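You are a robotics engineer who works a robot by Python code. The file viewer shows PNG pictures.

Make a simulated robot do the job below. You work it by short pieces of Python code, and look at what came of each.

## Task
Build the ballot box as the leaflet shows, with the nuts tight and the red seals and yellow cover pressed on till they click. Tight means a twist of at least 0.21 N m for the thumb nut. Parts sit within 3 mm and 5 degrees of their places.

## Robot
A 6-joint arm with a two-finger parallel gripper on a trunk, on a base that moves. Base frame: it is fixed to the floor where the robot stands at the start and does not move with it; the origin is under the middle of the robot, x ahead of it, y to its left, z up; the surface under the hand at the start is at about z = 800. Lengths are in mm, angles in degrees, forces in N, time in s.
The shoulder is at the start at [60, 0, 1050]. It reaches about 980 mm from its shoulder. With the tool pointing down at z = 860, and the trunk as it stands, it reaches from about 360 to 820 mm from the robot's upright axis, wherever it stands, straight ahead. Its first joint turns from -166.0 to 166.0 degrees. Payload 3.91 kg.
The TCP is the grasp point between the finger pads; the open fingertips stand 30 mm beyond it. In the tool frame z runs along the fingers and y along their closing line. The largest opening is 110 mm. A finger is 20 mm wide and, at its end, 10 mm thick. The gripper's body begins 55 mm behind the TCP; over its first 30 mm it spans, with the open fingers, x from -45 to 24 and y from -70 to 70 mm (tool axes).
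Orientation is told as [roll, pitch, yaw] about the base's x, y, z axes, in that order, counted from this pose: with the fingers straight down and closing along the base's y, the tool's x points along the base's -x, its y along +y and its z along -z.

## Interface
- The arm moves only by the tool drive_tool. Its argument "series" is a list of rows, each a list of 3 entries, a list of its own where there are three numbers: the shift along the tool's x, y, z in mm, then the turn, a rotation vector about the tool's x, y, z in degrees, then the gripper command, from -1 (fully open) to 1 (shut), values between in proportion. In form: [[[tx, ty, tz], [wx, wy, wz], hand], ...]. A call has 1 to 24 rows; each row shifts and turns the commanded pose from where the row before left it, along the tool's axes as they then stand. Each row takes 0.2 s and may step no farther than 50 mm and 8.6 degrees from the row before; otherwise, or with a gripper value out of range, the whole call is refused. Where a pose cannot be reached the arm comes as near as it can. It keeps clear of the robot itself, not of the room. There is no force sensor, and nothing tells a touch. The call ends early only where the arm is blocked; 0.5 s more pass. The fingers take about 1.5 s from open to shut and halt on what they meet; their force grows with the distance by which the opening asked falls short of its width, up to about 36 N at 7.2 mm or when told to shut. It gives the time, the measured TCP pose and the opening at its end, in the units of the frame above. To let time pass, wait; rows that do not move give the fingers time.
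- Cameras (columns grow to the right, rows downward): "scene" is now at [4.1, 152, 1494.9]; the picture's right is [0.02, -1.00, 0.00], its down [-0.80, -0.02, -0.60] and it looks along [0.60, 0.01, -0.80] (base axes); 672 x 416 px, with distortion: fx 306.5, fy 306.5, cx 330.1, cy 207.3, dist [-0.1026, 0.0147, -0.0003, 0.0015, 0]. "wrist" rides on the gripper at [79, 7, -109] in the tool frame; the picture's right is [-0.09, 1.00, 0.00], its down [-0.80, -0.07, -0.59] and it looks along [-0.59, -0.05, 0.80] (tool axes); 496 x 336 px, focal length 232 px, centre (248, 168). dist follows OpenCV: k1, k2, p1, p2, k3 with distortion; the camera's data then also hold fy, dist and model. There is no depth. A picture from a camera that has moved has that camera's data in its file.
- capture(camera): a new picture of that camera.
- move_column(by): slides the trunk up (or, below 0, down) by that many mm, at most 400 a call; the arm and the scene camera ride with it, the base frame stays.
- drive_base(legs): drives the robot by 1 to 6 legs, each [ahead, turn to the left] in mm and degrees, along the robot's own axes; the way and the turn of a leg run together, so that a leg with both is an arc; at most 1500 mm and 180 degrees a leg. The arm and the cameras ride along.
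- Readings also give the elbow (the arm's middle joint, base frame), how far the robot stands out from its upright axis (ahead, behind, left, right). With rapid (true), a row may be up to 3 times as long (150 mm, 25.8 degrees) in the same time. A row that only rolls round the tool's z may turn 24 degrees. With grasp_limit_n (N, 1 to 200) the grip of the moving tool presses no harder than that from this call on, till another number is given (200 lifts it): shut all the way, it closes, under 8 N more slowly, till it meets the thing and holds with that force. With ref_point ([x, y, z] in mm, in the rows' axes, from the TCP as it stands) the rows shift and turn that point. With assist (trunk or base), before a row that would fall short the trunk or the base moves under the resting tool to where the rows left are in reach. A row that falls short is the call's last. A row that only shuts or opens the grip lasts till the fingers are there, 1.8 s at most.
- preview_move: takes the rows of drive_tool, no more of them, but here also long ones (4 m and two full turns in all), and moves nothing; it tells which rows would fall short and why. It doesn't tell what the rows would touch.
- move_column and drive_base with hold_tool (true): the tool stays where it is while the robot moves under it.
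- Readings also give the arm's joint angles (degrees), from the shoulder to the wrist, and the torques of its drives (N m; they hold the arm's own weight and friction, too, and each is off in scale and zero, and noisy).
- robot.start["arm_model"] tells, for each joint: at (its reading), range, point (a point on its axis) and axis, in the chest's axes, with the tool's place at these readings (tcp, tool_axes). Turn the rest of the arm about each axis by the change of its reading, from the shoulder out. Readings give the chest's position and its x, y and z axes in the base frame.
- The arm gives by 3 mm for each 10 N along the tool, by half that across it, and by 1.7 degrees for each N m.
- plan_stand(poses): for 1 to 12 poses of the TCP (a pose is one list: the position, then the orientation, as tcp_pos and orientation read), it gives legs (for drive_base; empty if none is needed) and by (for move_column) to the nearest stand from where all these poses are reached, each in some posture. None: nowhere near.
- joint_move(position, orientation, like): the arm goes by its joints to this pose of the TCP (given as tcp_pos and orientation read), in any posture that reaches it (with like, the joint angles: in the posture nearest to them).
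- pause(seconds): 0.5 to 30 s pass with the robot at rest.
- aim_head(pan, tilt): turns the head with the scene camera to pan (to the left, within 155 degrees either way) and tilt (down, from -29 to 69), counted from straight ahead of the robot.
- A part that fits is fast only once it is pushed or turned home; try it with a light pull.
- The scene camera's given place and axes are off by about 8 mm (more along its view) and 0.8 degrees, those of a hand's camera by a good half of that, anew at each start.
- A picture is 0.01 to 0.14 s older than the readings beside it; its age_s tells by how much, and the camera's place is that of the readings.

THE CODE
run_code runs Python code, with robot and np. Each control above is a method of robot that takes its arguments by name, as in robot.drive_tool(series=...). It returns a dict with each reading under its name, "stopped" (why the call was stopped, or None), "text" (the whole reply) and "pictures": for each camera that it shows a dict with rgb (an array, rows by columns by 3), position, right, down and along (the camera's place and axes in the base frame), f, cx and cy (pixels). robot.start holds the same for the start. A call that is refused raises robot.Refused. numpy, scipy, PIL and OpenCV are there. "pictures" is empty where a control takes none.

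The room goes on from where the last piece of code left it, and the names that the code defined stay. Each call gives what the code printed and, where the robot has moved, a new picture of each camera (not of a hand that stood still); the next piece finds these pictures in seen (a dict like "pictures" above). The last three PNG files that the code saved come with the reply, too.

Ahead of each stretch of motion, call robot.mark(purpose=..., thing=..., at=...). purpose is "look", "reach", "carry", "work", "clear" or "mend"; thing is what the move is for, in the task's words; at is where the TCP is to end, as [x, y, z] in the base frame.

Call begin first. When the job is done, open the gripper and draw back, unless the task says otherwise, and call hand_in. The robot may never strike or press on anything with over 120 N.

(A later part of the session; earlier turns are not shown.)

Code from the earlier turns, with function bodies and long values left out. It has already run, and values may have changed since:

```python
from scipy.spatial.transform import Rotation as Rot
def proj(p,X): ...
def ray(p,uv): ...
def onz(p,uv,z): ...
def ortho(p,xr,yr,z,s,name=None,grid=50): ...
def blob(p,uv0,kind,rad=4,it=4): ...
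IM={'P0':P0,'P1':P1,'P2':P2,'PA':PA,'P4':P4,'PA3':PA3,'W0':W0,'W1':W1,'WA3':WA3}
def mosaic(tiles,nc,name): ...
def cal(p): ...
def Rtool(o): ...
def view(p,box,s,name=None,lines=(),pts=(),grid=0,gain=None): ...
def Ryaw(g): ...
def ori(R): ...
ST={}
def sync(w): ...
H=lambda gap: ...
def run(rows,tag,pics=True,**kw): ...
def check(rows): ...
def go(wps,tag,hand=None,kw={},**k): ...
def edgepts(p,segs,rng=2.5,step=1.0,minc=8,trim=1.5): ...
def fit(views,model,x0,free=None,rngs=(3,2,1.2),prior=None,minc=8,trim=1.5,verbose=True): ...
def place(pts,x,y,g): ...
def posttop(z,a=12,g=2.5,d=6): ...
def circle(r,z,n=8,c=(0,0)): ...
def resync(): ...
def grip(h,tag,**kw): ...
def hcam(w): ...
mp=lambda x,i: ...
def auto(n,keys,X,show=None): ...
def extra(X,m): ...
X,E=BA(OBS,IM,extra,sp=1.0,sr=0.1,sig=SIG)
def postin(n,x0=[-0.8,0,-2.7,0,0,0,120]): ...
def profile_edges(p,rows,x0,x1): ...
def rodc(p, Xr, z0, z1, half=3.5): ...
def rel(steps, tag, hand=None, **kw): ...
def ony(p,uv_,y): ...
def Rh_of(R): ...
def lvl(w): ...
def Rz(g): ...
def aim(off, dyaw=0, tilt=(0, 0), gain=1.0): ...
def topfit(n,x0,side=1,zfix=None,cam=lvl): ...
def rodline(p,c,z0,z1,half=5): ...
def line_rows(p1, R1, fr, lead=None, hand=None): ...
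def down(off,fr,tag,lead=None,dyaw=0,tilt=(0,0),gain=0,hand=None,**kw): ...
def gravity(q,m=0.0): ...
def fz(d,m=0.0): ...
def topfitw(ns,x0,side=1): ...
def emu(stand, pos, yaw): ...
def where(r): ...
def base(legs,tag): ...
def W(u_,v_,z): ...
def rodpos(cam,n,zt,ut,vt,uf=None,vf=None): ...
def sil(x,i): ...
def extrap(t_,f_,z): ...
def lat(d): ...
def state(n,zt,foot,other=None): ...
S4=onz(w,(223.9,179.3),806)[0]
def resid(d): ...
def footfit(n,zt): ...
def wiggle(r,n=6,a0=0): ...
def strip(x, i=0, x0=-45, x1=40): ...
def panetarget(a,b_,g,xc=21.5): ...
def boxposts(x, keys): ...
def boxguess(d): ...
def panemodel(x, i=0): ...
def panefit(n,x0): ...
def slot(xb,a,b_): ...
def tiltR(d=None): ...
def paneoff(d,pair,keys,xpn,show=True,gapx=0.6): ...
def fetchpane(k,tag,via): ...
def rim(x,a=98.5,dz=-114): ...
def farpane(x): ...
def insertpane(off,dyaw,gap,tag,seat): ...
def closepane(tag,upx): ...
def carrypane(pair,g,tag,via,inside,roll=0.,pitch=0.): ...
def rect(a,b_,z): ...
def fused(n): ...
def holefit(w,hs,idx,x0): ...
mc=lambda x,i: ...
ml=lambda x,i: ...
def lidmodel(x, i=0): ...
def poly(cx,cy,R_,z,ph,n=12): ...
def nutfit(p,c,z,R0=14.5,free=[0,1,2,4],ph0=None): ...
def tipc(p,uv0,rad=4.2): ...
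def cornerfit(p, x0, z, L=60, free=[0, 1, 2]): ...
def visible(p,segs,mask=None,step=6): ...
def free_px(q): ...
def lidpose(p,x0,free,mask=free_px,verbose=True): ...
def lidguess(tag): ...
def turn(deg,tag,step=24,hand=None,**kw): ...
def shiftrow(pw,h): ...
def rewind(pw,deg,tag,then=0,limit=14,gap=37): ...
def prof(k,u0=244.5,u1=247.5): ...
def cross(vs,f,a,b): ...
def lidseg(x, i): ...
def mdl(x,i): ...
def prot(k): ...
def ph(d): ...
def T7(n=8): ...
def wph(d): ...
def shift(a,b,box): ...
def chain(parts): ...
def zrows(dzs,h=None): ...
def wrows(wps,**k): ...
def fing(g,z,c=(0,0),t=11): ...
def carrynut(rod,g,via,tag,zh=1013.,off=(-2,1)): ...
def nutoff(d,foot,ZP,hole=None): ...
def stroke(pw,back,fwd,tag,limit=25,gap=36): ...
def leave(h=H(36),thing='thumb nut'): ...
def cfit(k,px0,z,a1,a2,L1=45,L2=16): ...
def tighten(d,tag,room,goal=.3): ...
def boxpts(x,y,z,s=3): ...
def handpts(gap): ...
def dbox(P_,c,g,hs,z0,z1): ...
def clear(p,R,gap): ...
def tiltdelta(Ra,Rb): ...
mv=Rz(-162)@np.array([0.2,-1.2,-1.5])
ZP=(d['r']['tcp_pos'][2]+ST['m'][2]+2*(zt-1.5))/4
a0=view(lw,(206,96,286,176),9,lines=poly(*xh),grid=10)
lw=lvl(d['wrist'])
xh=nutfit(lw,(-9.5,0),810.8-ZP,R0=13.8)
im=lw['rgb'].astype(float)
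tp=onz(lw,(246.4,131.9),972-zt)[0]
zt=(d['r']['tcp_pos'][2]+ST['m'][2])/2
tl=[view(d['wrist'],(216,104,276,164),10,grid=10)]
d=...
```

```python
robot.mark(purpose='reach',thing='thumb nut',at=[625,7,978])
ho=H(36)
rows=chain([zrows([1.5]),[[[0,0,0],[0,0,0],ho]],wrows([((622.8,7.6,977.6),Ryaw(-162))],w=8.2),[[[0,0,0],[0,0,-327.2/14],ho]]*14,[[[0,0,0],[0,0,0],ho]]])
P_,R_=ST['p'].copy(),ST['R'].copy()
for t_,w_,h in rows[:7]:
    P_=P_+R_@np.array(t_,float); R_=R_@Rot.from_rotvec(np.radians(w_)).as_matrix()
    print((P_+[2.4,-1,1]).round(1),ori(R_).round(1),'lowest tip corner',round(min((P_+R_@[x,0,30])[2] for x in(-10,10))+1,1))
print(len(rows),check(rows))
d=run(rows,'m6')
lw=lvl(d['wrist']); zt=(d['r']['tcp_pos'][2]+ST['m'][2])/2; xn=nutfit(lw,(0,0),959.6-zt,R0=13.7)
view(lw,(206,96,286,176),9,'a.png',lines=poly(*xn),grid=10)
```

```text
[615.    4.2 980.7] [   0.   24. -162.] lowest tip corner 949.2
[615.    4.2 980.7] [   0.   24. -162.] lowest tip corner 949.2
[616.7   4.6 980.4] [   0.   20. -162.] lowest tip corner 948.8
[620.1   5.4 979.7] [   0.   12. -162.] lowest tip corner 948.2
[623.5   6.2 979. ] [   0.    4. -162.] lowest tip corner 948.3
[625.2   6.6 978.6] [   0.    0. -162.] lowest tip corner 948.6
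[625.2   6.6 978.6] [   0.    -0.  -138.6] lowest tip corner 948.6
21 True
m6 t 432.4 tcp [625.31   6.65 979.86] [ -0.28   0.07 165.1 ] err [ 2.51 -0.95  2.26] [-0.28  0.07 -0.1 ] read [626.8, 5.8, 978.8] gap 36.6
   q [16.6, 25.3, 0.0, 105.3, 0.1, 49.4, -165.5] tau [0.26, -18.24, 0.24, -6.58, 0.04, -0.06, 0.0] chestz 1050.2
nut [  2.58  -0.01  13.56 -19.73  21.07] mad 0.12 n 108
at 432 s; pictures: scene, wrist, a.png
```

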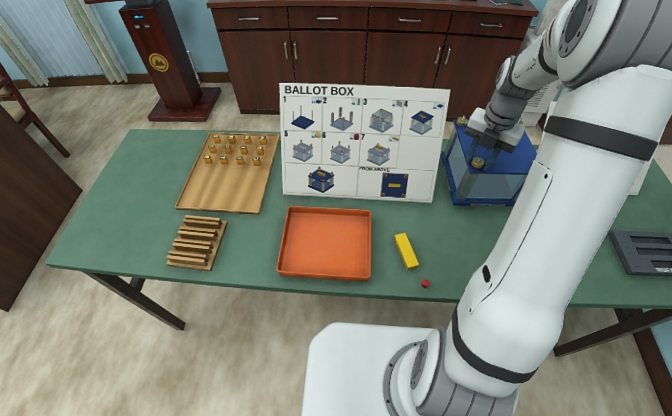

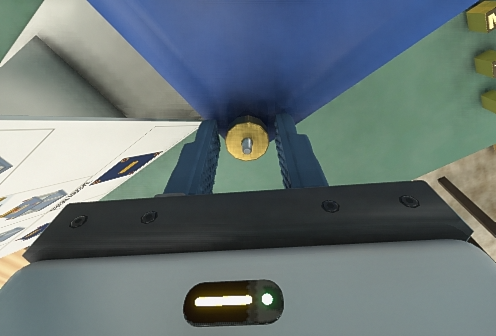

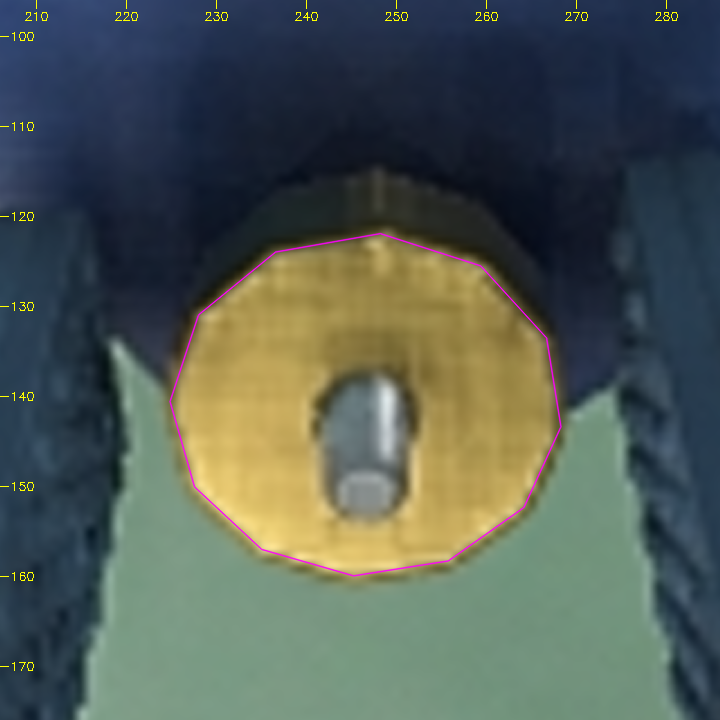

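```python
robot.mark(purpose='work',thing='thumb nut',at=[624,7,976])
rows=[[[-1.9,0,0],[0,0,0],ST['h']],[[0,0,0],[0,0,0],ST['h']],[[0,0,0],[0,0,0],1],[[0,0,2.8],[0,0,0],1]]+[[[0,0,0],[0,0,332/14],1]]*14
d=run(rows,'m7'); print(fz(d),lat(d),prot('m7'),wph(d),ST['p'])
view(d['wrist'],(206,96,286,176),9,'a.png',grid=10,gain=.8)
```

```text
m7 t 436.7 tcp [621.79   6.58 978.45] [   0.12    0.26 -166.66] err [ 0.83 -1.5   3.65] [0.12 0.26 0.14] read [624.1, 5.9, 978.0] gap 25.1
   q [16.5, 25.1, 0.0, 105.8, -0.2, 48.9, 166.6] tau [0.21, -15.95, -0.03, -5.45, 0.1, -0.34, 0.06] chestz 1050.2
4.07222224875512 (np.float64(0.5), -1.1) ([111.4, 149.9, 157.5], 15.45) ('in hand', np.float64(24.0), 'world', np.float64(7.3)) [620.96259167   8.08618356 974.79952316]
at 437 s; pictures: scene, wrist, a.png
```

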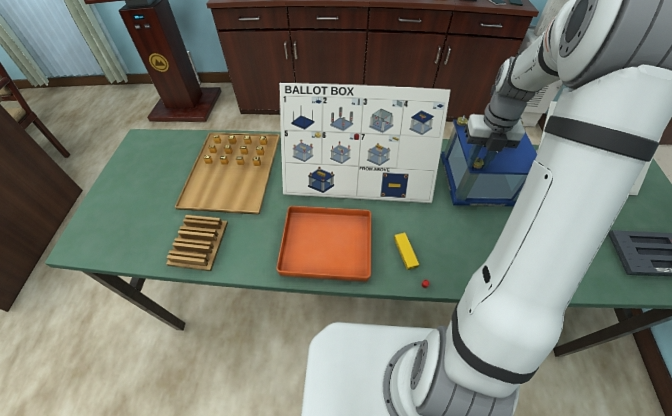

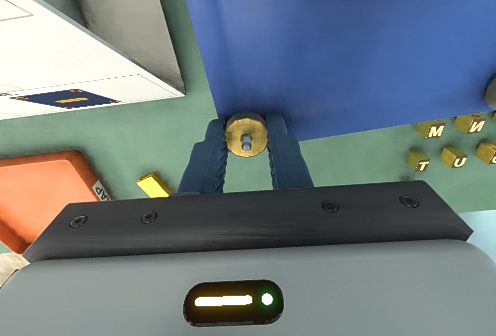

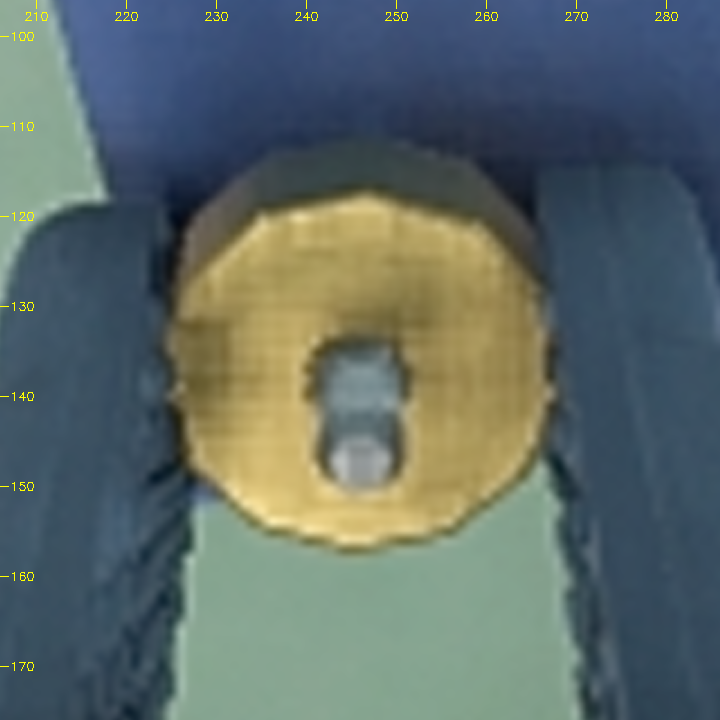

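```python
for i,tag in enumerate(('m8','m9','m10')):
    d=stroke([621.0,8.1,975.4] if i==0 else None,315,315,tag)
    if d is None or d['r']['joint torques'][6]>.14 or d['r']['finger_gap']>25.9: break
else:
    d=stroke(None,315,178,'m11',limit=30)
    d,tot=tighten(d,'m12',135)
print('leaflet shift',shift(IM['j3s'],d['scene'],(300,80,420,200)))
```

```text
regrip gap 25.3 J7 -148.5 None
m8 t 445.1 tcp [623.97   6.58 975.64] [   0.09    0.12 -166.96] err [ 2.97 -1.52  0.24] [ 0.09  0.12 -0.16] read [624.5, 5.8, 974.5] gap 25.3
   q [16.5, 25.4, 0.0, 105.9, -0.1, 48.8, 166.8] tau [-0.39, -21.38, 0.32, -8.99, 0.08, -0.87, 0.02] chestz 1050.2
fz -7.9 (np.float64(-0.9), -2.9) T7 0.02
([113.5, 153.3, 159.4], 16.85) ('in hand', np.float64(7.1), 'world', np.float64(20.1))
  regrip gap 25.2 J7 -148.4 None
m9 t 453.2 tcp [623.15   6.55 975.74] [   0.11    0.19 -167.23] err [ 2.15 -1.55  0.34] [ 0.11  0.19 -0.43] read [623.6, 7.1, 975.0] gap 25.4
   q [16.4, 25.3, 0.0, 105.9, -0.3, 48.6, 167.4] tau [-1.48, -20.74, 0.1, -7.82, 0.38, -0.25, -0.04] chestz 1050.2
fz -6.5 (np.float64(-3.3), -0.8) T7 -0.04
([113.2, 153.3, 158.8], 17.3) ('in hand', np.float64(23.2), 'world', np.float64(6.0))
  regrip gap 25.6 J7 -148.5 None
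m10 t 461.4 tcp [624.02   6.35 976.07] [   0.07    0.32 -166.99] err [ 3.02 -1.75  0.67] [ 0.07  0.32 -0.19] read [624.0, 6.0, 975.5] gap 25.6
   q [16.5, 25.3, 0.0, 105.9, -0.1, 48.5, 166.9] tau [-0.93, -17.94, -0.18, -6.39, 0.47, 0.16, 0.0] chestz 1050.2
fz -0.3 (np.float64(-2.1), 0.5) T7 0.0
([113.5, 153.3, 158.2], 17.45) ('in hand', np.float64(6.9), 'world', np.float64(19.9))
  regrip gap 25.1 J7 -148.6 None
m11 t 468.3 tcp [622.78   6.98 973.77] [ -0.24  -0.09 -29.82] err [ 1.78 -1.12 -1.63] [-0.24 -0.09 -0.02] read [624.0, 6.6, 975.6] gap 25.1
   q [16.4, 25.4, 0.0, 105.8, -0.4, 48.7, 30.0] tau [-1.16, -19.44, -0.1, -7.65, 0.53, 0.17, 0.1] chestz 1050.2
fz -3.5 (np.float64(-2.6), 0.6) T7 0.1
([112.2, 153.3, 158.5], 17.95) ('in hand', np.float64(21.7), 'world', np.float64(21.9))
   tot 0 T7 0.1 twist -0.02 gap 25.1 ('in hand', np.float64(21.7), 'world', np.float64(21.9))
m12_21 t 469.1 tcp [623.85   6.66 974.64] [ -0.1   -0.08 -50.58] err [ 2.84 -1.44 -0.76] [-0.1  -0.08  0.22] read [623.9, 6.6, 975.6] gap 25.1
   q [16.5, 25.4, 0.0, 105.8, -0.1, 48.7, 50.5] tau [-1.21, -19.32, 0.08, -6.87, 0.62, 0.0, 0.39] chestz 1050.2
   tot 21.0 T7 0.39 twist 0.22 gap 25.1 ('in hand', np.float64(23.3), 'world', np.float64(2.7))
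leaflet shift [-0.07 -0.01]
at 469 s; pictures: scene, wrist
```

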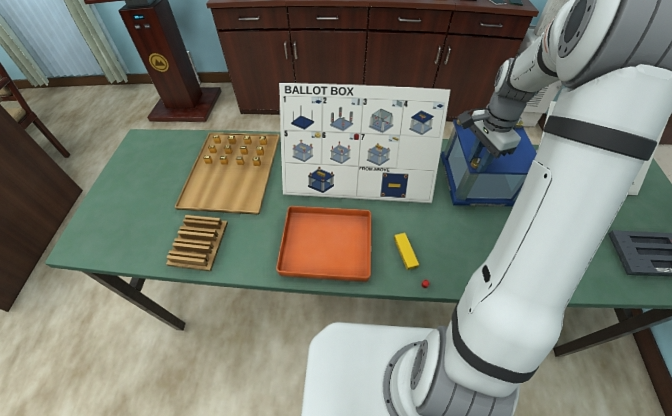

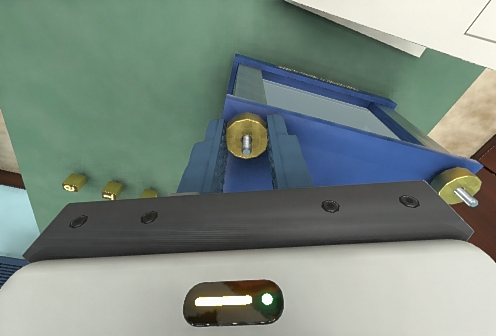

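```python
S2=np.array([752.4,-403.9,808.]); tl=[]
for k,Xs in(('l0',S2),('l1',S2),('k11_55',S2),('j17_144',S2),('l3',np.r_[S4[:2],808]),('l5',np.r_[S4[:2],808]),('c9',np.array([343.9,47.2,808])),('i7',np.array([343.9,47.2,808]))):
    p_=fused(k); q=proj(p_,Xs)[0]; print(k,q.round(1),np.linalg.norm(Xs-p_['position']).round())
    tl.append(view(p_,(int(q[0])-24,int(q[1])-24,int(q[0])+24,int(q[1])+24),7.5,grid=10,gain=.8))
mosaic(tl,4,'a.png')
def reach(pos,R):
    row=[[(ST['R'].T@(np.array(pos,float)-ST['p'])).tolist(),np.degrees(Rot.from_matrix(ST['R'].T@R).as_rotvec()).tolist(),0]]
    return robot.preview_move(series=row)['text'][:230]
for nm,c,azi in(('s2',(752.4,-403.9),-33),('s3',(572.4,-681.5),-56.5)):
    for al in(0,10,20,28,35):
        R_=Rtool([0,-al,azi]); print(nm,al,reach(np.r_[c,806]-30*R_[:,2],R_))
```

```text
l0 [ 98.9 122.5] 219.0
l1 [ 68.1 143.7] 192.0
k11_55 [ 82.1 196.1] 459.0
j17_144 [ 51.8 132.8] 406.0
l3 [ 78.6 136.9] 440.0
l5 [ 64.3 146.1] 416.0
c9 [498.4 118.9] 575.0
i7 [462.1 192.6] 511.0
s2 0 every row is in reach
s2 10 every row is in reach
s2 20 every row is in reach
s2 28 every row is in reach
s2 35 every row is in reach
s3 0 would fall short: row 1 (row 1: the arm is stretched; short by 74.0 mm and 0.0 degrees; no clear posture reaches the last pose from here; with assist the robot looks for a place from which the rows are in reach)
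s3 10 would fall short: row 1 (row 1: the arm is stretched; short by 21.0 mm and 0.0 degrees; no clear posture reaches the last pose from here; it does with the tool turned by [-25.0, -16.0, 0.0] degrees about the base axes; with assist
s3 20 every row is in reach
s3 28 every row is in reach
s3 35 every row is in reach
at 469 s; pictures: scene, wrist, a.png
```

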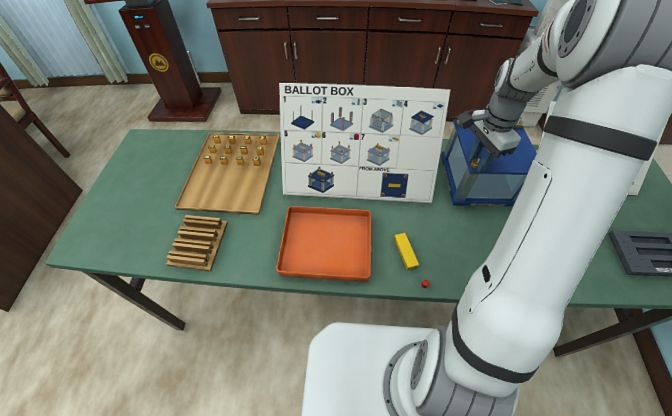

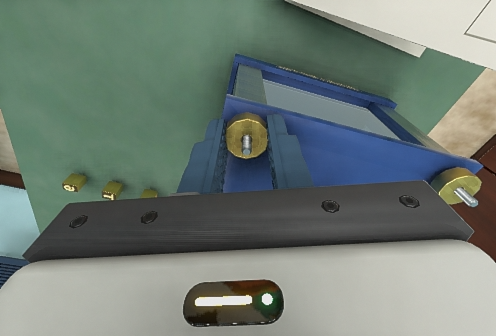

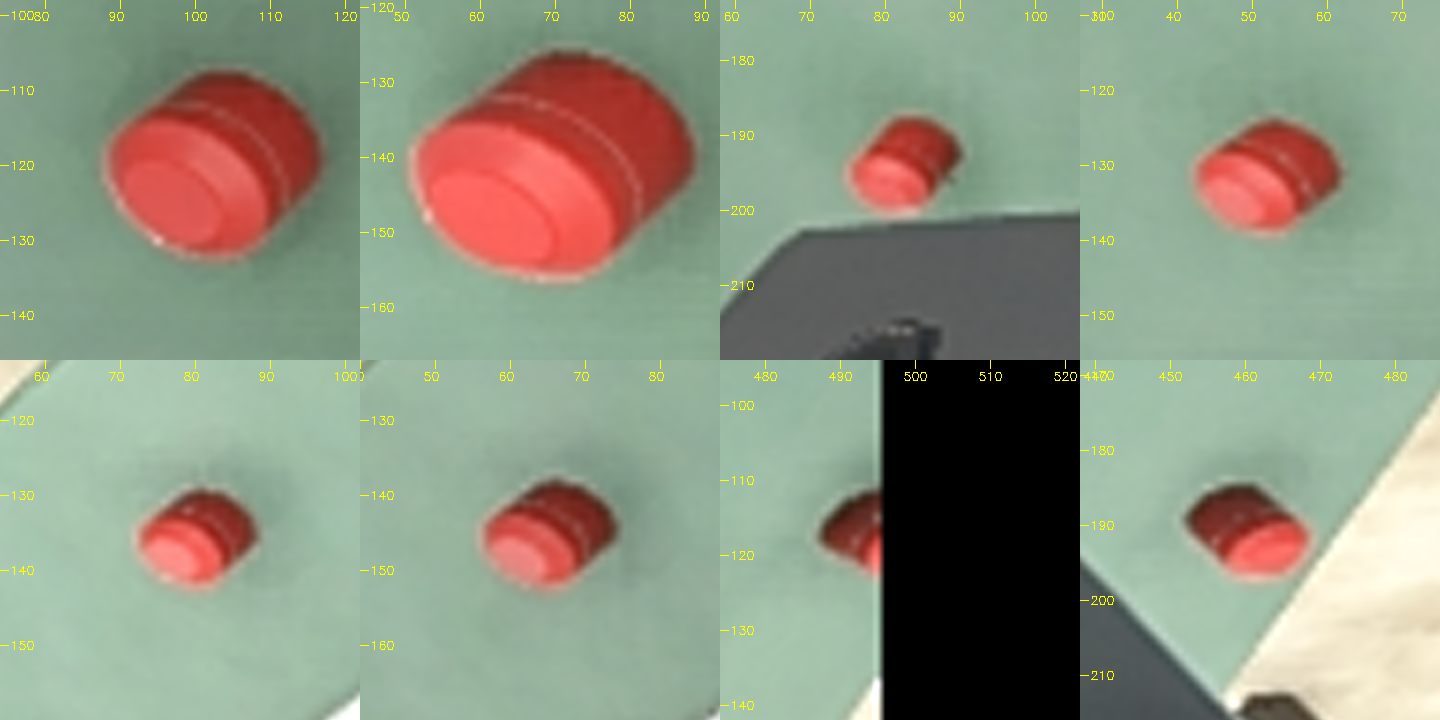

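```python
def arc(c,r,z,a0,a1,n=8):
    an=np.radians(np.linspace(a0,a1,n+1)); r=r*2/(1+np.cos(np.radians(a1-a0)/n/2)); P_=np.c_[c[0]+r*np.cos(an),c[1]+r*np.sin(an),np.full(n+1,z)]
    return [[P_[i],P_[i+1]] for i in range(n)]
def sealmodel(p,x,top=True):
    # x: cx,cy,z0,R,h1 (chamfer start),h2 (top),r2
    v_=p['position'][:2]-x[:2]; a=np.degrees(np.arctan2(v_[1],v_[0])); c=x[:2]
    S_=arc(c,x[3],x[2],a-80,a+80,5)+arc(c,x[3],x[2]+x[4],a-125,a+125,7)
    if top: S_+=arc(c,x[6],x[2]+x[5],a-110,a+110,5)
    for s in(1,-1):
        e=np.array([c[0]+x[3]*np.cos(np.radians(a+s*87)),c[1]+x[3]*np.sin(np.radians(a+s*87))]); S_.append([np.r_[e,x[2]+1],np.r_[e,x[2]+x[4]-1]])
    return S_
tl=[]
for k in('l0','l1'):
    p_=fused(k); q=proj(p_,S2)[0]
    c0=onz(p_,{'l0':(96.3,124),'l1':(61.8,147.5)}[k],818)[0]
    x=fit([p_],lambda x,i:sealmodel(p_,x),[c0[0],c0[1],799.8,7.5,16,18,5],free=[0,1,3,4,5,6],rngs=(2.5,1.5,1),minc=5,trim=.5)
    tl.append(view(p_,(int(q[0])-24,int(q[1])-24,int(q[0])+24,int(q[1])+24),14,lines=sealmodel(p_,x)))
    dd=ray(p_,{'l0':(106.5,115.3),'l1':(74.5,137)}[k])[0]
    print('seam', [(z,round(np.linalg.norm(onz(p_,{'l0':(106.5,115.3),'l1':(74.5,137)}[k],799.8+z)[0][:2]-x[:2]),1)) for z in(10,11,12,13)])
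SX=x.copy(); mosaic(tl,2,'a.png')
for k,Xs in(('j17_144',S2),('k11_55',S2),('l3',S4),('l5',S4),('i7',X['s1'])):
    p_=fused(k); c0=onz(p_,blob(p_,proj(p_,np.r_[Xs[:2],808])[0],'red',rad=12),809)[0]
    x=fit([p_],lambda x,i:sealmodel(p_,x,False),np.r_[c0[:2],SX[2:]],free=[0,1],rngs=(2.5,1.5,1),minc=5,trim=.3)
ortho(cal(IM['PA']),(470,800),(-800,-360),808,2.6,'b.png',grid=50)
```

```text
fit [ 750.22 -401.64  799.8     7.58   12.5    14.92    4.62] n [99] mad 0.12
seam [(10, np.float64(8.4)), (11, np.float64(9.2)), (12, np.float64(9.9)), (13, np.float64(10.7))]
fit [ 750.98 -403.23  799.8     7.59   12.74   16.03    4.64] n [115] mad 0.12
seam [(10, np.float64(8.3)), (11, np.float64(9.3)), (12, np.float64(10.3)), (13, np.float64(11.3))]
fit [ 751.13 -403.83  799.8     7.59   12.74   16.03    4.64] n [49] mad 0.08
fit [ 751.39 -400.21  799.8     7.59   12.74   16.03    4.64] n [40] mad 0.07
fit [758.49 330.86 799.8    7.59  12.74  16.03   4.64] n [44] mad 0.09
fit [758.39 332.3  799.8    7.59  12.74  16.03   4.64] n [46] mad 0.07
fit [347.95  45.32 799.8    7.59  12.74  16.03   4.64] n [41] mad 0.07
at 469 s; pictures: a.png, b.png
```

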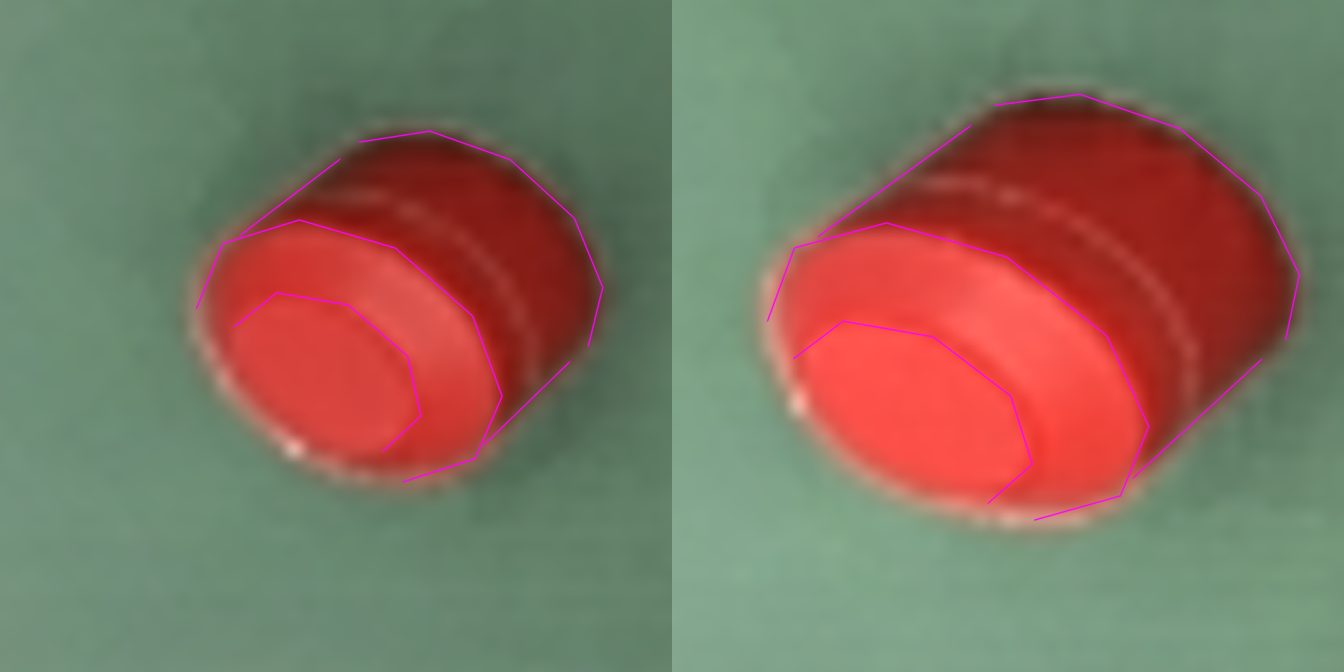

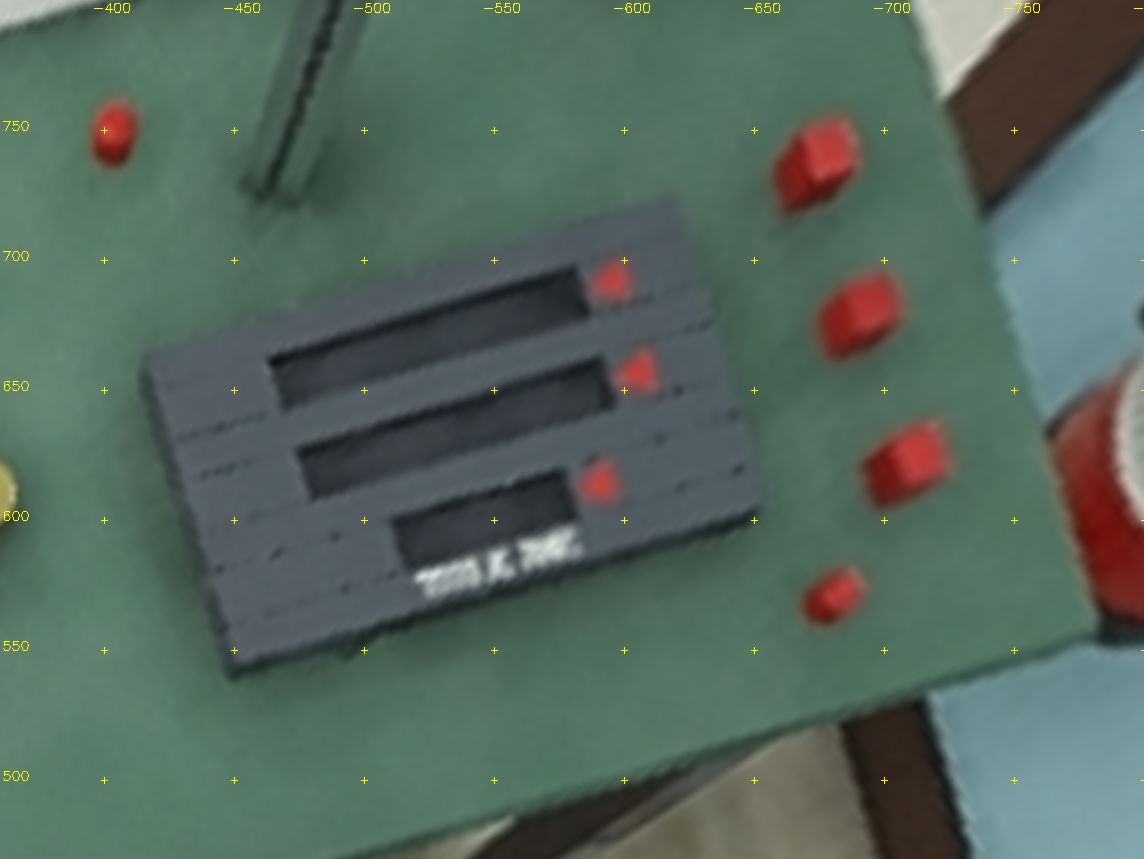

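```python
leave()
robot.mark(purpose='reach',thing='red seal',at=[751,-403,832])
p=ST['p'].copy(); c=np.array([751,-402.7])+[-2,1]
rows=chain([wrows([((p[0],p[1],1040),-50),((c[0]-25,c[1]+40,1020),-46),((c[0],c[1],925),-45),((c[0],c[1],882),-45)],v=42,blend=30,hand=H(27),hspan=(.3,.8)),zrows([-7,-3])])
P_,R_=ST['p'].copy(),ST['R'].copy(); worst=[]
for t_,w_,h in rows:
    P_=P_+R_@np.array(t_,float); R_=R_@Rot.from_rotvec(np.radians(w_)).as_matrix(); worst.append(min([v[0] for k,v in clear(P_+[2,-1,0],R_,30).items()]+[99]))
print(len(rows),worst,check(rows)); d=run(rows,'n0')
def sealfit(p_,c0,z0,free=[0,1],top=True):
    return fit([p_],lambda x,i:sealmodel(p_,x,top),np.r_[c0[:2],z0,SX[3:]],free=free,rngs=(2.5,1.5,1),minc=5,trim=.4)
def findseal(lw,z0,g=(0,0)):
    q=blob(lw,proj(lw,[g[0],g[1],z0+10])[0],'red',rad=18); return onz(lw,q,z0+11)[0]
lw=lvl(d['wrist']); zt=(d['r']['tcp_pos'][2]+ST['m'][2])/2; xs_=sealfit(lw,findseal(lw,799.8-zt),799.8-zt)
xs2_=sealfit(lw,xs_,799.8-zt,free=[0,1,3,4,5,6])
view(lw,(216,80,276,140),14,'a.png',lines=sealmodel(lw,xs_))
```

```text
gap 36.4
17 [21.1, 99, 99, 99, 99, 99, 99, 99, 99, 99, 99, 99, 99, 99, 99, 99, 99] True
n0 t 473.5 tcp [ 751.83 -402.73  870.59] [ -0.1   -0.12 -45.15] err [ 2.83 -1.03 -1.41] [-0.1  -0.12 -0.15] read [751.1, -403.8, 871.6] gap 27.2
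   q [49.2, 71.7, 0.0, 34.0, 0.0, 74.0, 12.3] tau [-0.15, -29.65, -0.01, -7.72, -0.02, 0.01, -0.03] chestz 1050.2
fit [  0.72  -1.3  -71.3    7.59  12.74  16.03   4.64] n [95] mad 0.2
fit [  1.02  -1.34 -71.3    7.83  12.57  14.35   4.59] n [94] mad 0.12
at 473 s; pictures: scene, wrist, a.png
```

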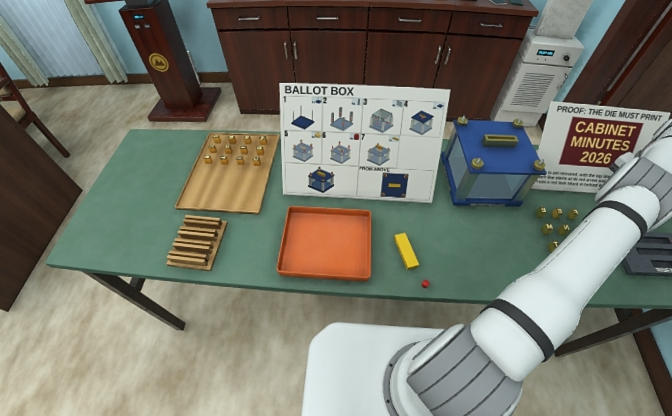

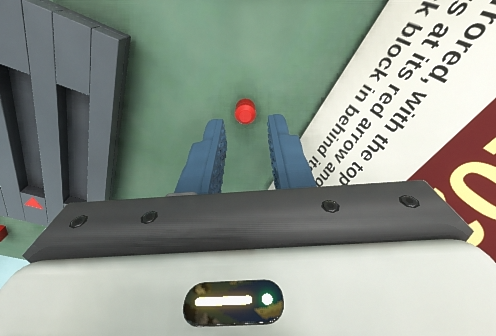

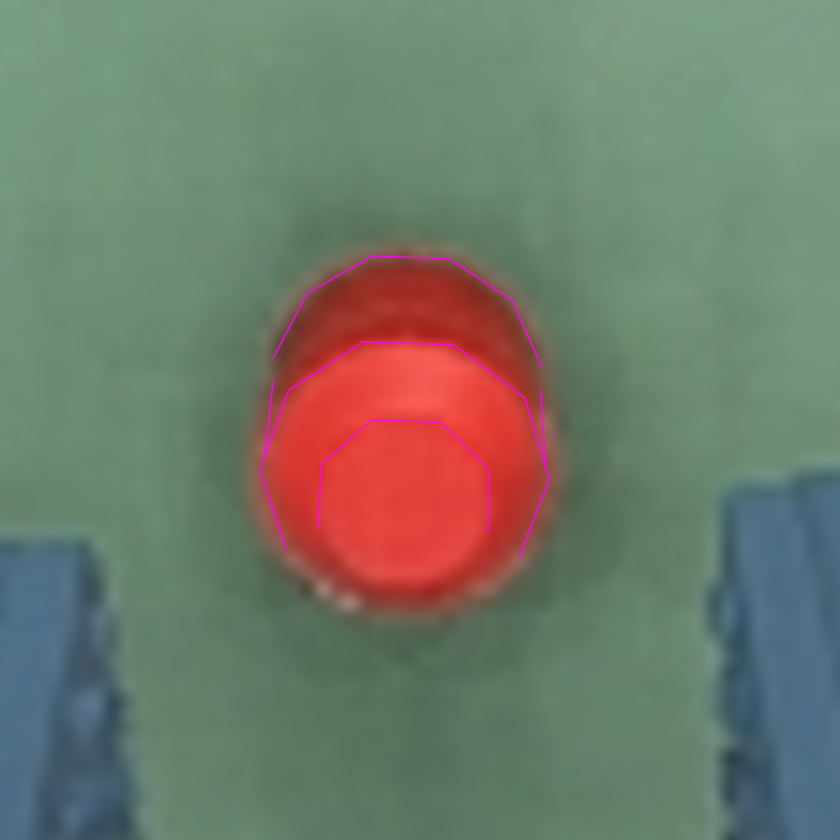

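```python
SX[3:]=[7.75,12.6,15.0,4.6]
d=down([xs_[0]-.3,xs_[1],831.8-zt],[1.5,2.5,2.2,1.4,.7,.3],'n1',lead=.45)
lw=lvl(d['wrist']); zt=(d['r']['tcp_pos'][2]+ST['m'][2])/2; xs_=sealfit(lw,findseal(lw,799.8-zt),799.8-zt); print(fz(d))
a0=view(lw,(216,104,276,164),11,lines=sealmodel(lw,xs_),grid=10)
if abs(xs_[0])<3 and abs(xs_[1])<2.5:
    pre=[[[-(xs_[0]-.5),xs_[1],0],[0,0,0],ST['h']]] if np.hypot(xs_[0]-.5,xs_[1])>1.2 else []
    d=run(pre+[[[0,0,0],[0,0,0],1]],'n2'); ZP=(d['r']['tcp_pos'][2]+ST['m'][2]+2*zt)/4; print('pick z',ZP)
    lw=lvl(d['wrist']); xh=sealfit(lw,findseal(lw,799.8-ZP),799.8-ZP)
mosaic([a0,view(lw,(216,104,276,164),11,lines=sealmodel(lw,xh),grid=10)],2,'a.png')
```

```text
n1 t 475.0 tcp [ 750.3  -403.64  832.97] [ -0.02  -0.1  -45.07] err [ 1.92 -0.73  0.26] [-0.02 -0.1  -0.07] read [750.6, -404.8, 831.8] gap 27.2
   q [49.3, 74.3, 0.0, 34.6, 0.0, 70.9, 12.2] tau [0.19, -29.5, 0.09, -7.77, -0.05, -0.04, 0.0] chestz 1050.2
fit [  0.59  -0.16 -32.58   7.75  12.6   15.     4.6 ] n [119] mad 0.19
3.355108079392839
n2 t 475.8 tcp [ 751.03 -403.02  833.14] [ -0.15  -0.08 -45.13] err [ 2.65 -0.11  0.44] [-0.15 -0.08 -0.13] read [751.1, -403.6, 831.4] gap 15.0
   q [49.3, 74.4, 0.0, 34.4, 0.0, 70.9, 12.2] tau [0.23, -30.0, 0.18, -7.59, -0.01, 0.04, -0.05] chestz 1050.2
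pick z 832.3262550509573
fit [ -1.81  -0.32 -32.53   7.75  12.6   15.     4.6 ] n [62] mad 0.45
at 476 s; pictures: scene, wrist, a.png
```

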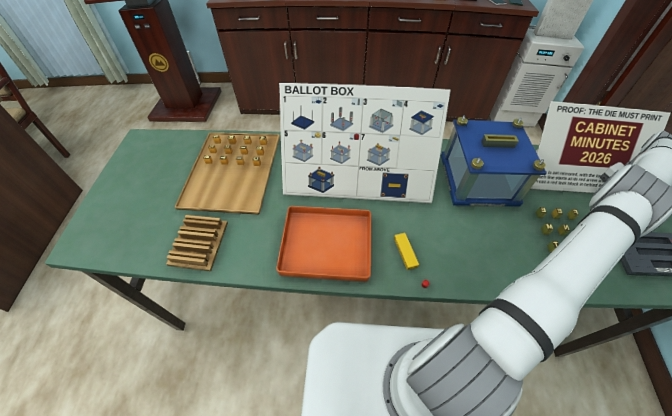

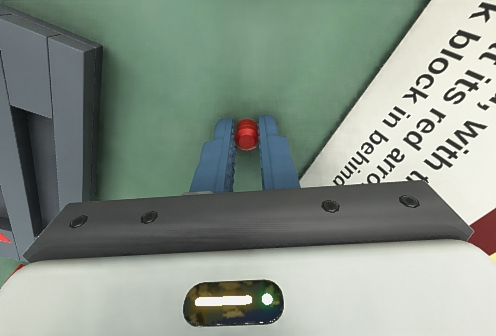

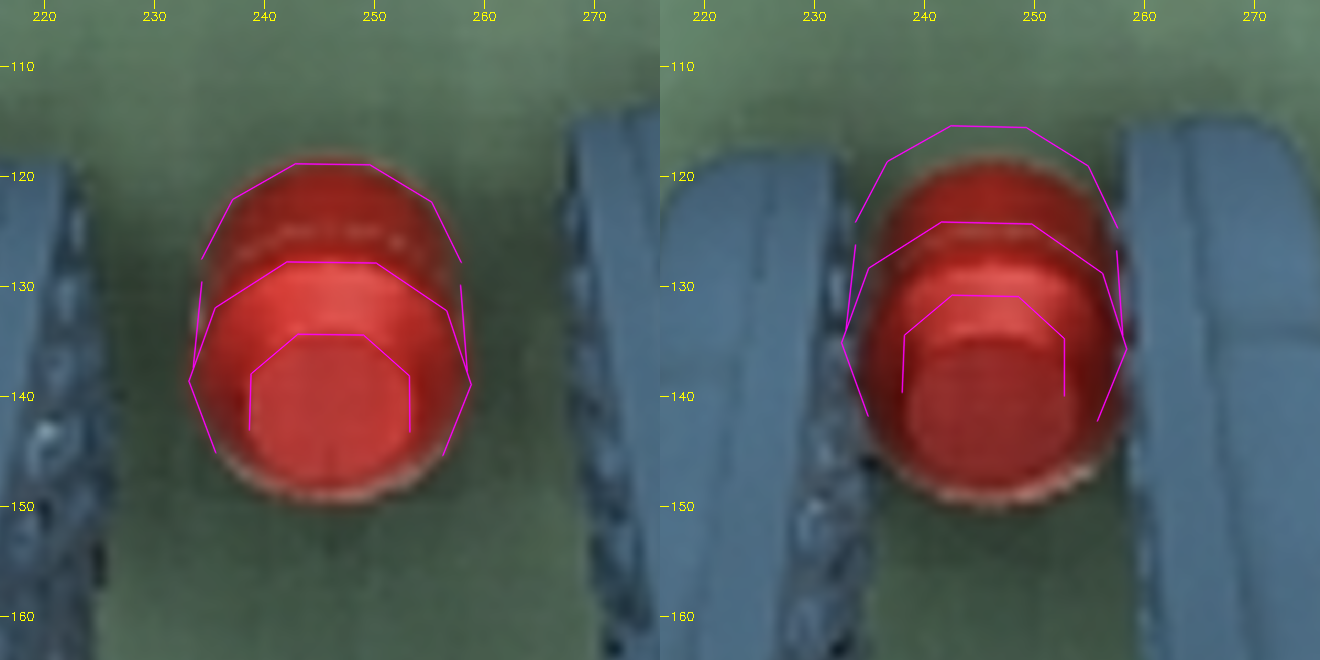

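```python
xh=sealfit(lw,xs_,799.8-ZP)
RC_={'FL':np.array([771.3,61.4]),'FR':np.array([826.2,-89.6]),'NR':np.array([675.4,-142.8]),'NL':np.array([621.0,8.1])}
robot.mark(purpose='carry',thing='red seal',at=[775,60,996])
p=ST['p'].copy(); t=np.r_[RC_['FL'],ZP+172.6+7.5]
rows=chain([zrows([4,12]),wrows([(p+[-5,5,75],-45),((735,-230,1055),-45),(t+[0,0,48],-45),(t+[0,0,20],-45)],v=42,blend=40),zrows([-9,-6,-3.5,-1.5])])
P_,R_=ST['p'].copy(),ST['R'].copy(); worst=[]
for t_,w_,h in rows:
    P_=P_+R_@np.array(t_,float); worst.append(min([v[0] for k,v in clear(P_+[2,-1,0],R_,15).items()]+[99]))
print(len(rows),worst,check(rows)); d=run(rows,'n3')
lw=lvl(d['wrist']); zt=(d['r']['tcp_pos'][2]+ST['m'][2])/2; xh=sealfit(lw,xh,799.8-ZP)
def nutnear(lw,z,g=(0,0),Rn=13.7):
    best=None
    for ph in(0,7.5,15,22.5):
        def mdl(x,i):
            S_=poly(x[0],x[1],x[3],z,x[2]); return [s for s,s0 in zip(S_,poly(0,0,Rn,z,ph)) if (s0[0][0]+s0[1][0])/2<0.5]
        x=fit([lw],mdl,[g[0],g[1],ph,Rn],free=[0,1,2],rngs=(2.5,1.5,1),trim=.8,verbose=False)
        ep=edgepts(lw,mdl(x,0),1.0,trim=.8); Q=proj(lw,np.array(mdl(x,0)).reshape(-1,3)).reshape(-1,2,2)
        e=np.mean([min(1,abs(np.cross(np.r_[(Q[i,1]-Q[i,0])/np.linalg.norm(Q[i,1]-Q[i,0]),0],np.r_[q-Q[i,0],0])[2])) for i,q,_ in ep])
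        if best is None or e<best[0]: best=(e,x,mdl(x,0),len(ep))
    print('nut',best[1].round(2),round(best[0],2),best[3]); return best[1],best[2]
xn,S_=nutnear(lw,955.6-zt)
view(lw,(216,84,276,160),12,'a.png',lines=sealmodel(lw,xh)+S_,grid=5)
```

```text
fit [  0.65   0.   -32.53   7.75  12.6   15.     4.6 ] n [107] mad 0.25
22 [6.9, 18.9, 99, 99, 99, 99, 99, 99, 99, 99, 99, 99, 99, 99, 99, 99, 99, 99, 20.4, 14.4, 10.9, 9.4] True
n3 t 480.6 tcp [ 774.97   58.75 1013.58] [  0.15   0.01 -45.08] err [ 3.68 -2.65  1.16] [ 0.15  0.01 -0.08] read [774.4, 59.0, 1013.5] gap 14.9
   q [12.0, 43.3, 0.0, 67.6, 0.1, 68.9, 49.5] tau [0.37, -25.35, 0.21, -7.63, 0.02, -0.03, -0.08] chestz 1050.2
fit [  0.66  -0.02 -32.53   7.75  12.6   15.     4.6 ] n [107] mad 0.28
nut [-0.25  0.14 25.11 13.7 ] 0.16 50
at 481 s; pictures: scene, wrist, a.png
```

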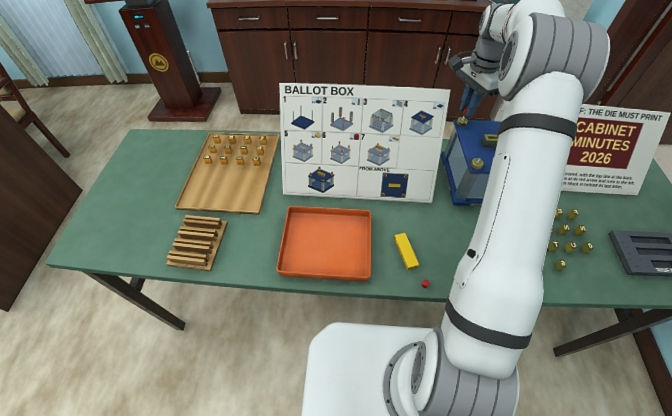

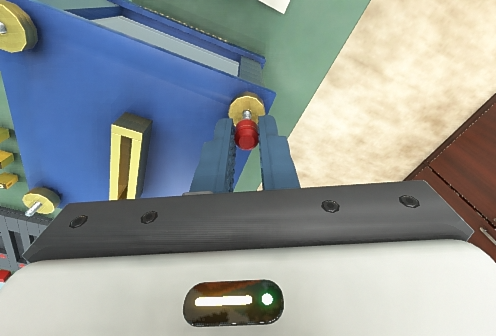

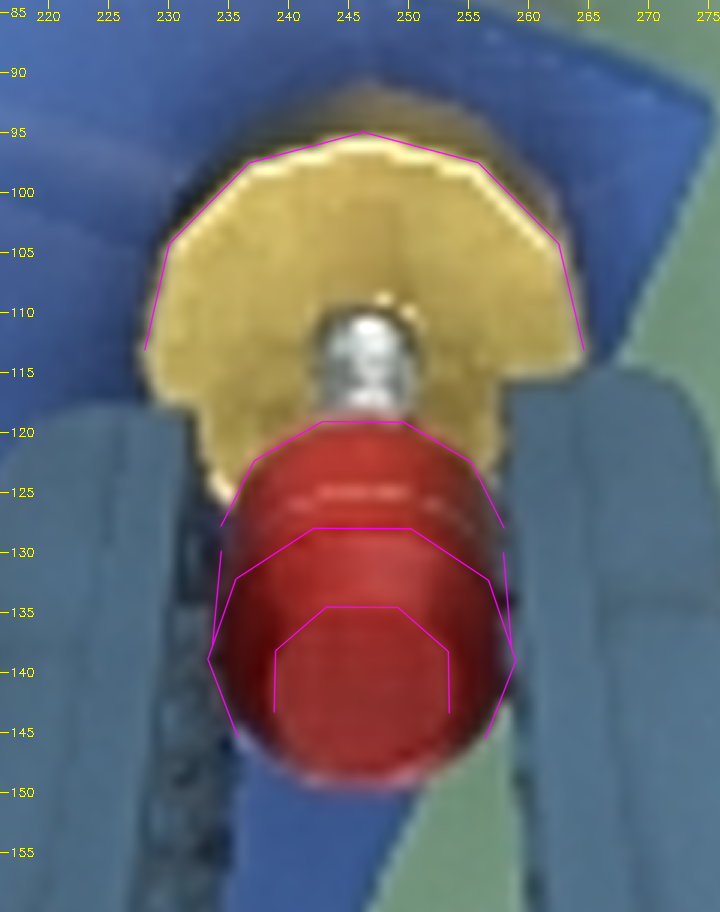

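```python
d=down([-0.2,0.1,ZP+172.6-4.2-zt],[2,3,3,2.5,2,1],'n4',lead=.3); print('fz',fz(d),lat(d))
def sealpos(d,x0,z0):
    hp=lvl(d['wrist']); x=sealfit(hp,x0,z0); return x,view(hp,(216,94,276,160),10,lines=sealmodel(hp,x),grid=10)
xq,im=sealpos(d,xh,799.8-ZP); mosaic([im],1,'a.png')
```

```text
n4 t 482.1 tcp [774.28  59.64 998.85] [  0.09   0.26 -45.15] err [ 3.05 -1.97 -0.76] [ 0.09  0.26 -0.15] read [776.0, 60.2, 1000.6] gap 14.9
   q [11.9, 44.1, 0.0, 68.2, 0.2, 67.6, 49.5] tau [0.49, -24.18, -0.07, -7.65, -0.27, -0.34, -0.03] chestz 1050.2
fz 2.512237088627169 (np.float64(0.8), -1.1)
fit [  0.62   0.01 -32.53   7.75  12.6   15.     4.6 ] n [102] mad 0.22
at 482 s; pictures: scene, wrist, a.png
```

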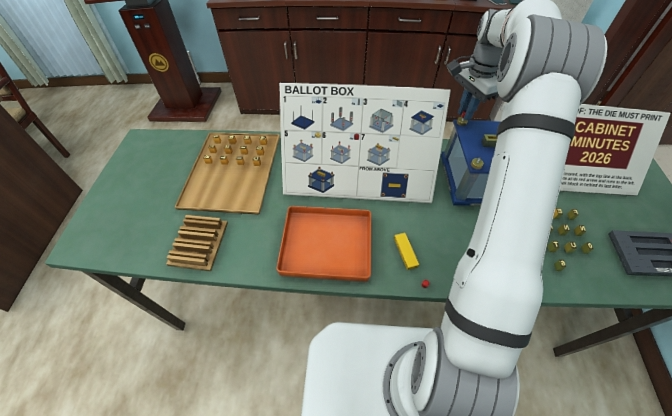

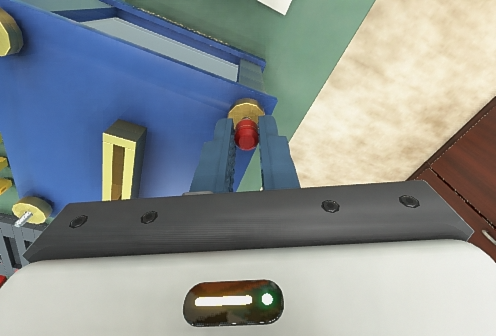

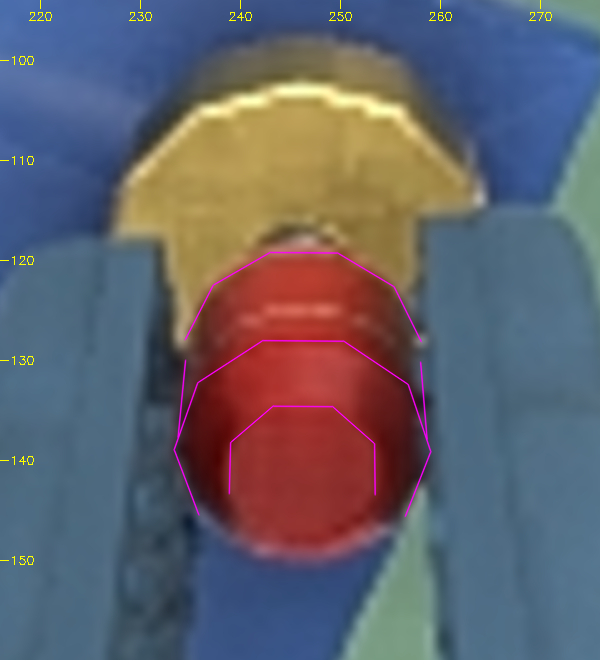

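```python
robot.mark(purpose='work',thing='red seal',at=[775,60,996])
tl=[]
for i,dz in enumerate((5,3,3,3,3)):
    d=rel([(0,0,-dz/2),(0,0,-dz/2)],'n5_%d'%i); f_=fz(d); print('fz',round(f_,1),'cmdz',ST['p'][2].round(1))
    xq,im=sealpos(d,xh,799.8-ZP); tl.append(im)
    xn,_=nutnear(lvl(d['wrist']),955.6-997.5)
    if f_>22 or xq[0]-xh[0]>1.2: break
mosaic(tl,3,'a.png')
```

```text
n5_0 t 482.8 tcp [774.69  60.94 996.59] [  0.19   0.15 -45.12] err [ 3.47 -0.67  1.98] [ 0.19  0.15 -0.12] read [775.8, 60.5, 996.4] gap 14.9
   q [11.9, 44.3, 0.0, 68.6, 0.2, 67.0, 49.5] tau [2.17, -22.8, 0.29, -7.41, -0.33, -0.28, -0.05] chestz 1050.3
fz 4.8 cmdz 994.6
fit [  0.86  -0.06 -32.53   7.75  12.6   15.     4.6 ] n [103] mad 0.28
nut [ 0.89 -0.39 25.47 13.7 ] 0.13 46
n5_1 t 483.4 tcp [774.62  59.63 995.95] [  0.31  -0.05 -45.12] err [ 3.39 -1.98  4.34] [ 0.31 -0.05 -0.12] read [775.6, 60.5, 996.2] gap 14.9
   q [11.9, 44.2, 0.0, 68.7, 0.1, 66.7, 49.5] tau [0.15, -19.58, 0.04, -4.92, -0.15, -0.34, -0.01] chestz 1050.1
fz 9.9 cmdz 991.6
fit [  0.9    0.04 -32.53   7.75  12.6   15.     4.6 ] n [101] mad 0.27
nut [ 0.91 -0.08 25.98 13.7 ] 0.18 47
n5_2 t 484.2 tcp [773.33  60.3  996.02] [  0.24   0.05 -45.09] err [ 2.11 -1.31  7.42] [ 0.24  0.05 -0.09] read [774.6, 60.5, 995.6] gap 14.9
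   q [11.9, 44.3, 0.0, 68.8, 0.2, 66.6, 49.5] tau [1.9, -17.21, 0.18, -4.14, -0.46, -0.38, -0.03] chestz 1050.1
fz 13.7 cmdz 988.6
fit [  0.82   0.02 -32.53   7.75  12.6   15.     4.6 ] n [99] mad 0.3
nut [ 1.88 -0.04 -3.99 13.7 ] 0.19 42
n5_3 t 484.8 tcp [773.96  60.24 996.06] [  0.47  -0.14 -45.12] err [ 2.74 -1.37 10.45] [ 0.47 -0.14 -0.12] read [774.6, 60.5, 995.6] gap 14.9
   q [11.9, 44.3, 0.0, 68.9, 0.2, 66.4, 49.5] tau [1.92, -12.99, 0.48, -2.07, -0.41, -0.43, -0.05] chestz 1050.5
fz 20.5 cmdz 985.6
fit [  0.91   0.16 -32.53   7.75  12.6   15.     4.6 ] n [98] mad 0.26
nut [ 2.03  0.15 26.17 13.7 ] 0.14 38
n5_4 t 485.3 tcp [774.29  59.64 995.06] [  0.53  -0.15 -45.09] err [ 3.06 -1.97 12.45] [ 0.53 -0.15 -0.09] read [774.5, 60.4, 995.6] gap 14.9
   q [11.9, 44.3, 0.0, 69.0, 0.2, 66.2, 49.5] tau [1.94, -11.15, -0.44, -1.14, -0.47, -0.5, -0.1] chestz 1050.5
fz 23.5 cmdz 982.6
fit [  0.91   0.14 -32.53   7.75  12.6   15.     4.6 ] n [98] mad 0.27
nut [ 2.03 -0.04 -4.92 13.7 ] 0.18 42
at 485 s; pictures: scene, wrist, a.png
```

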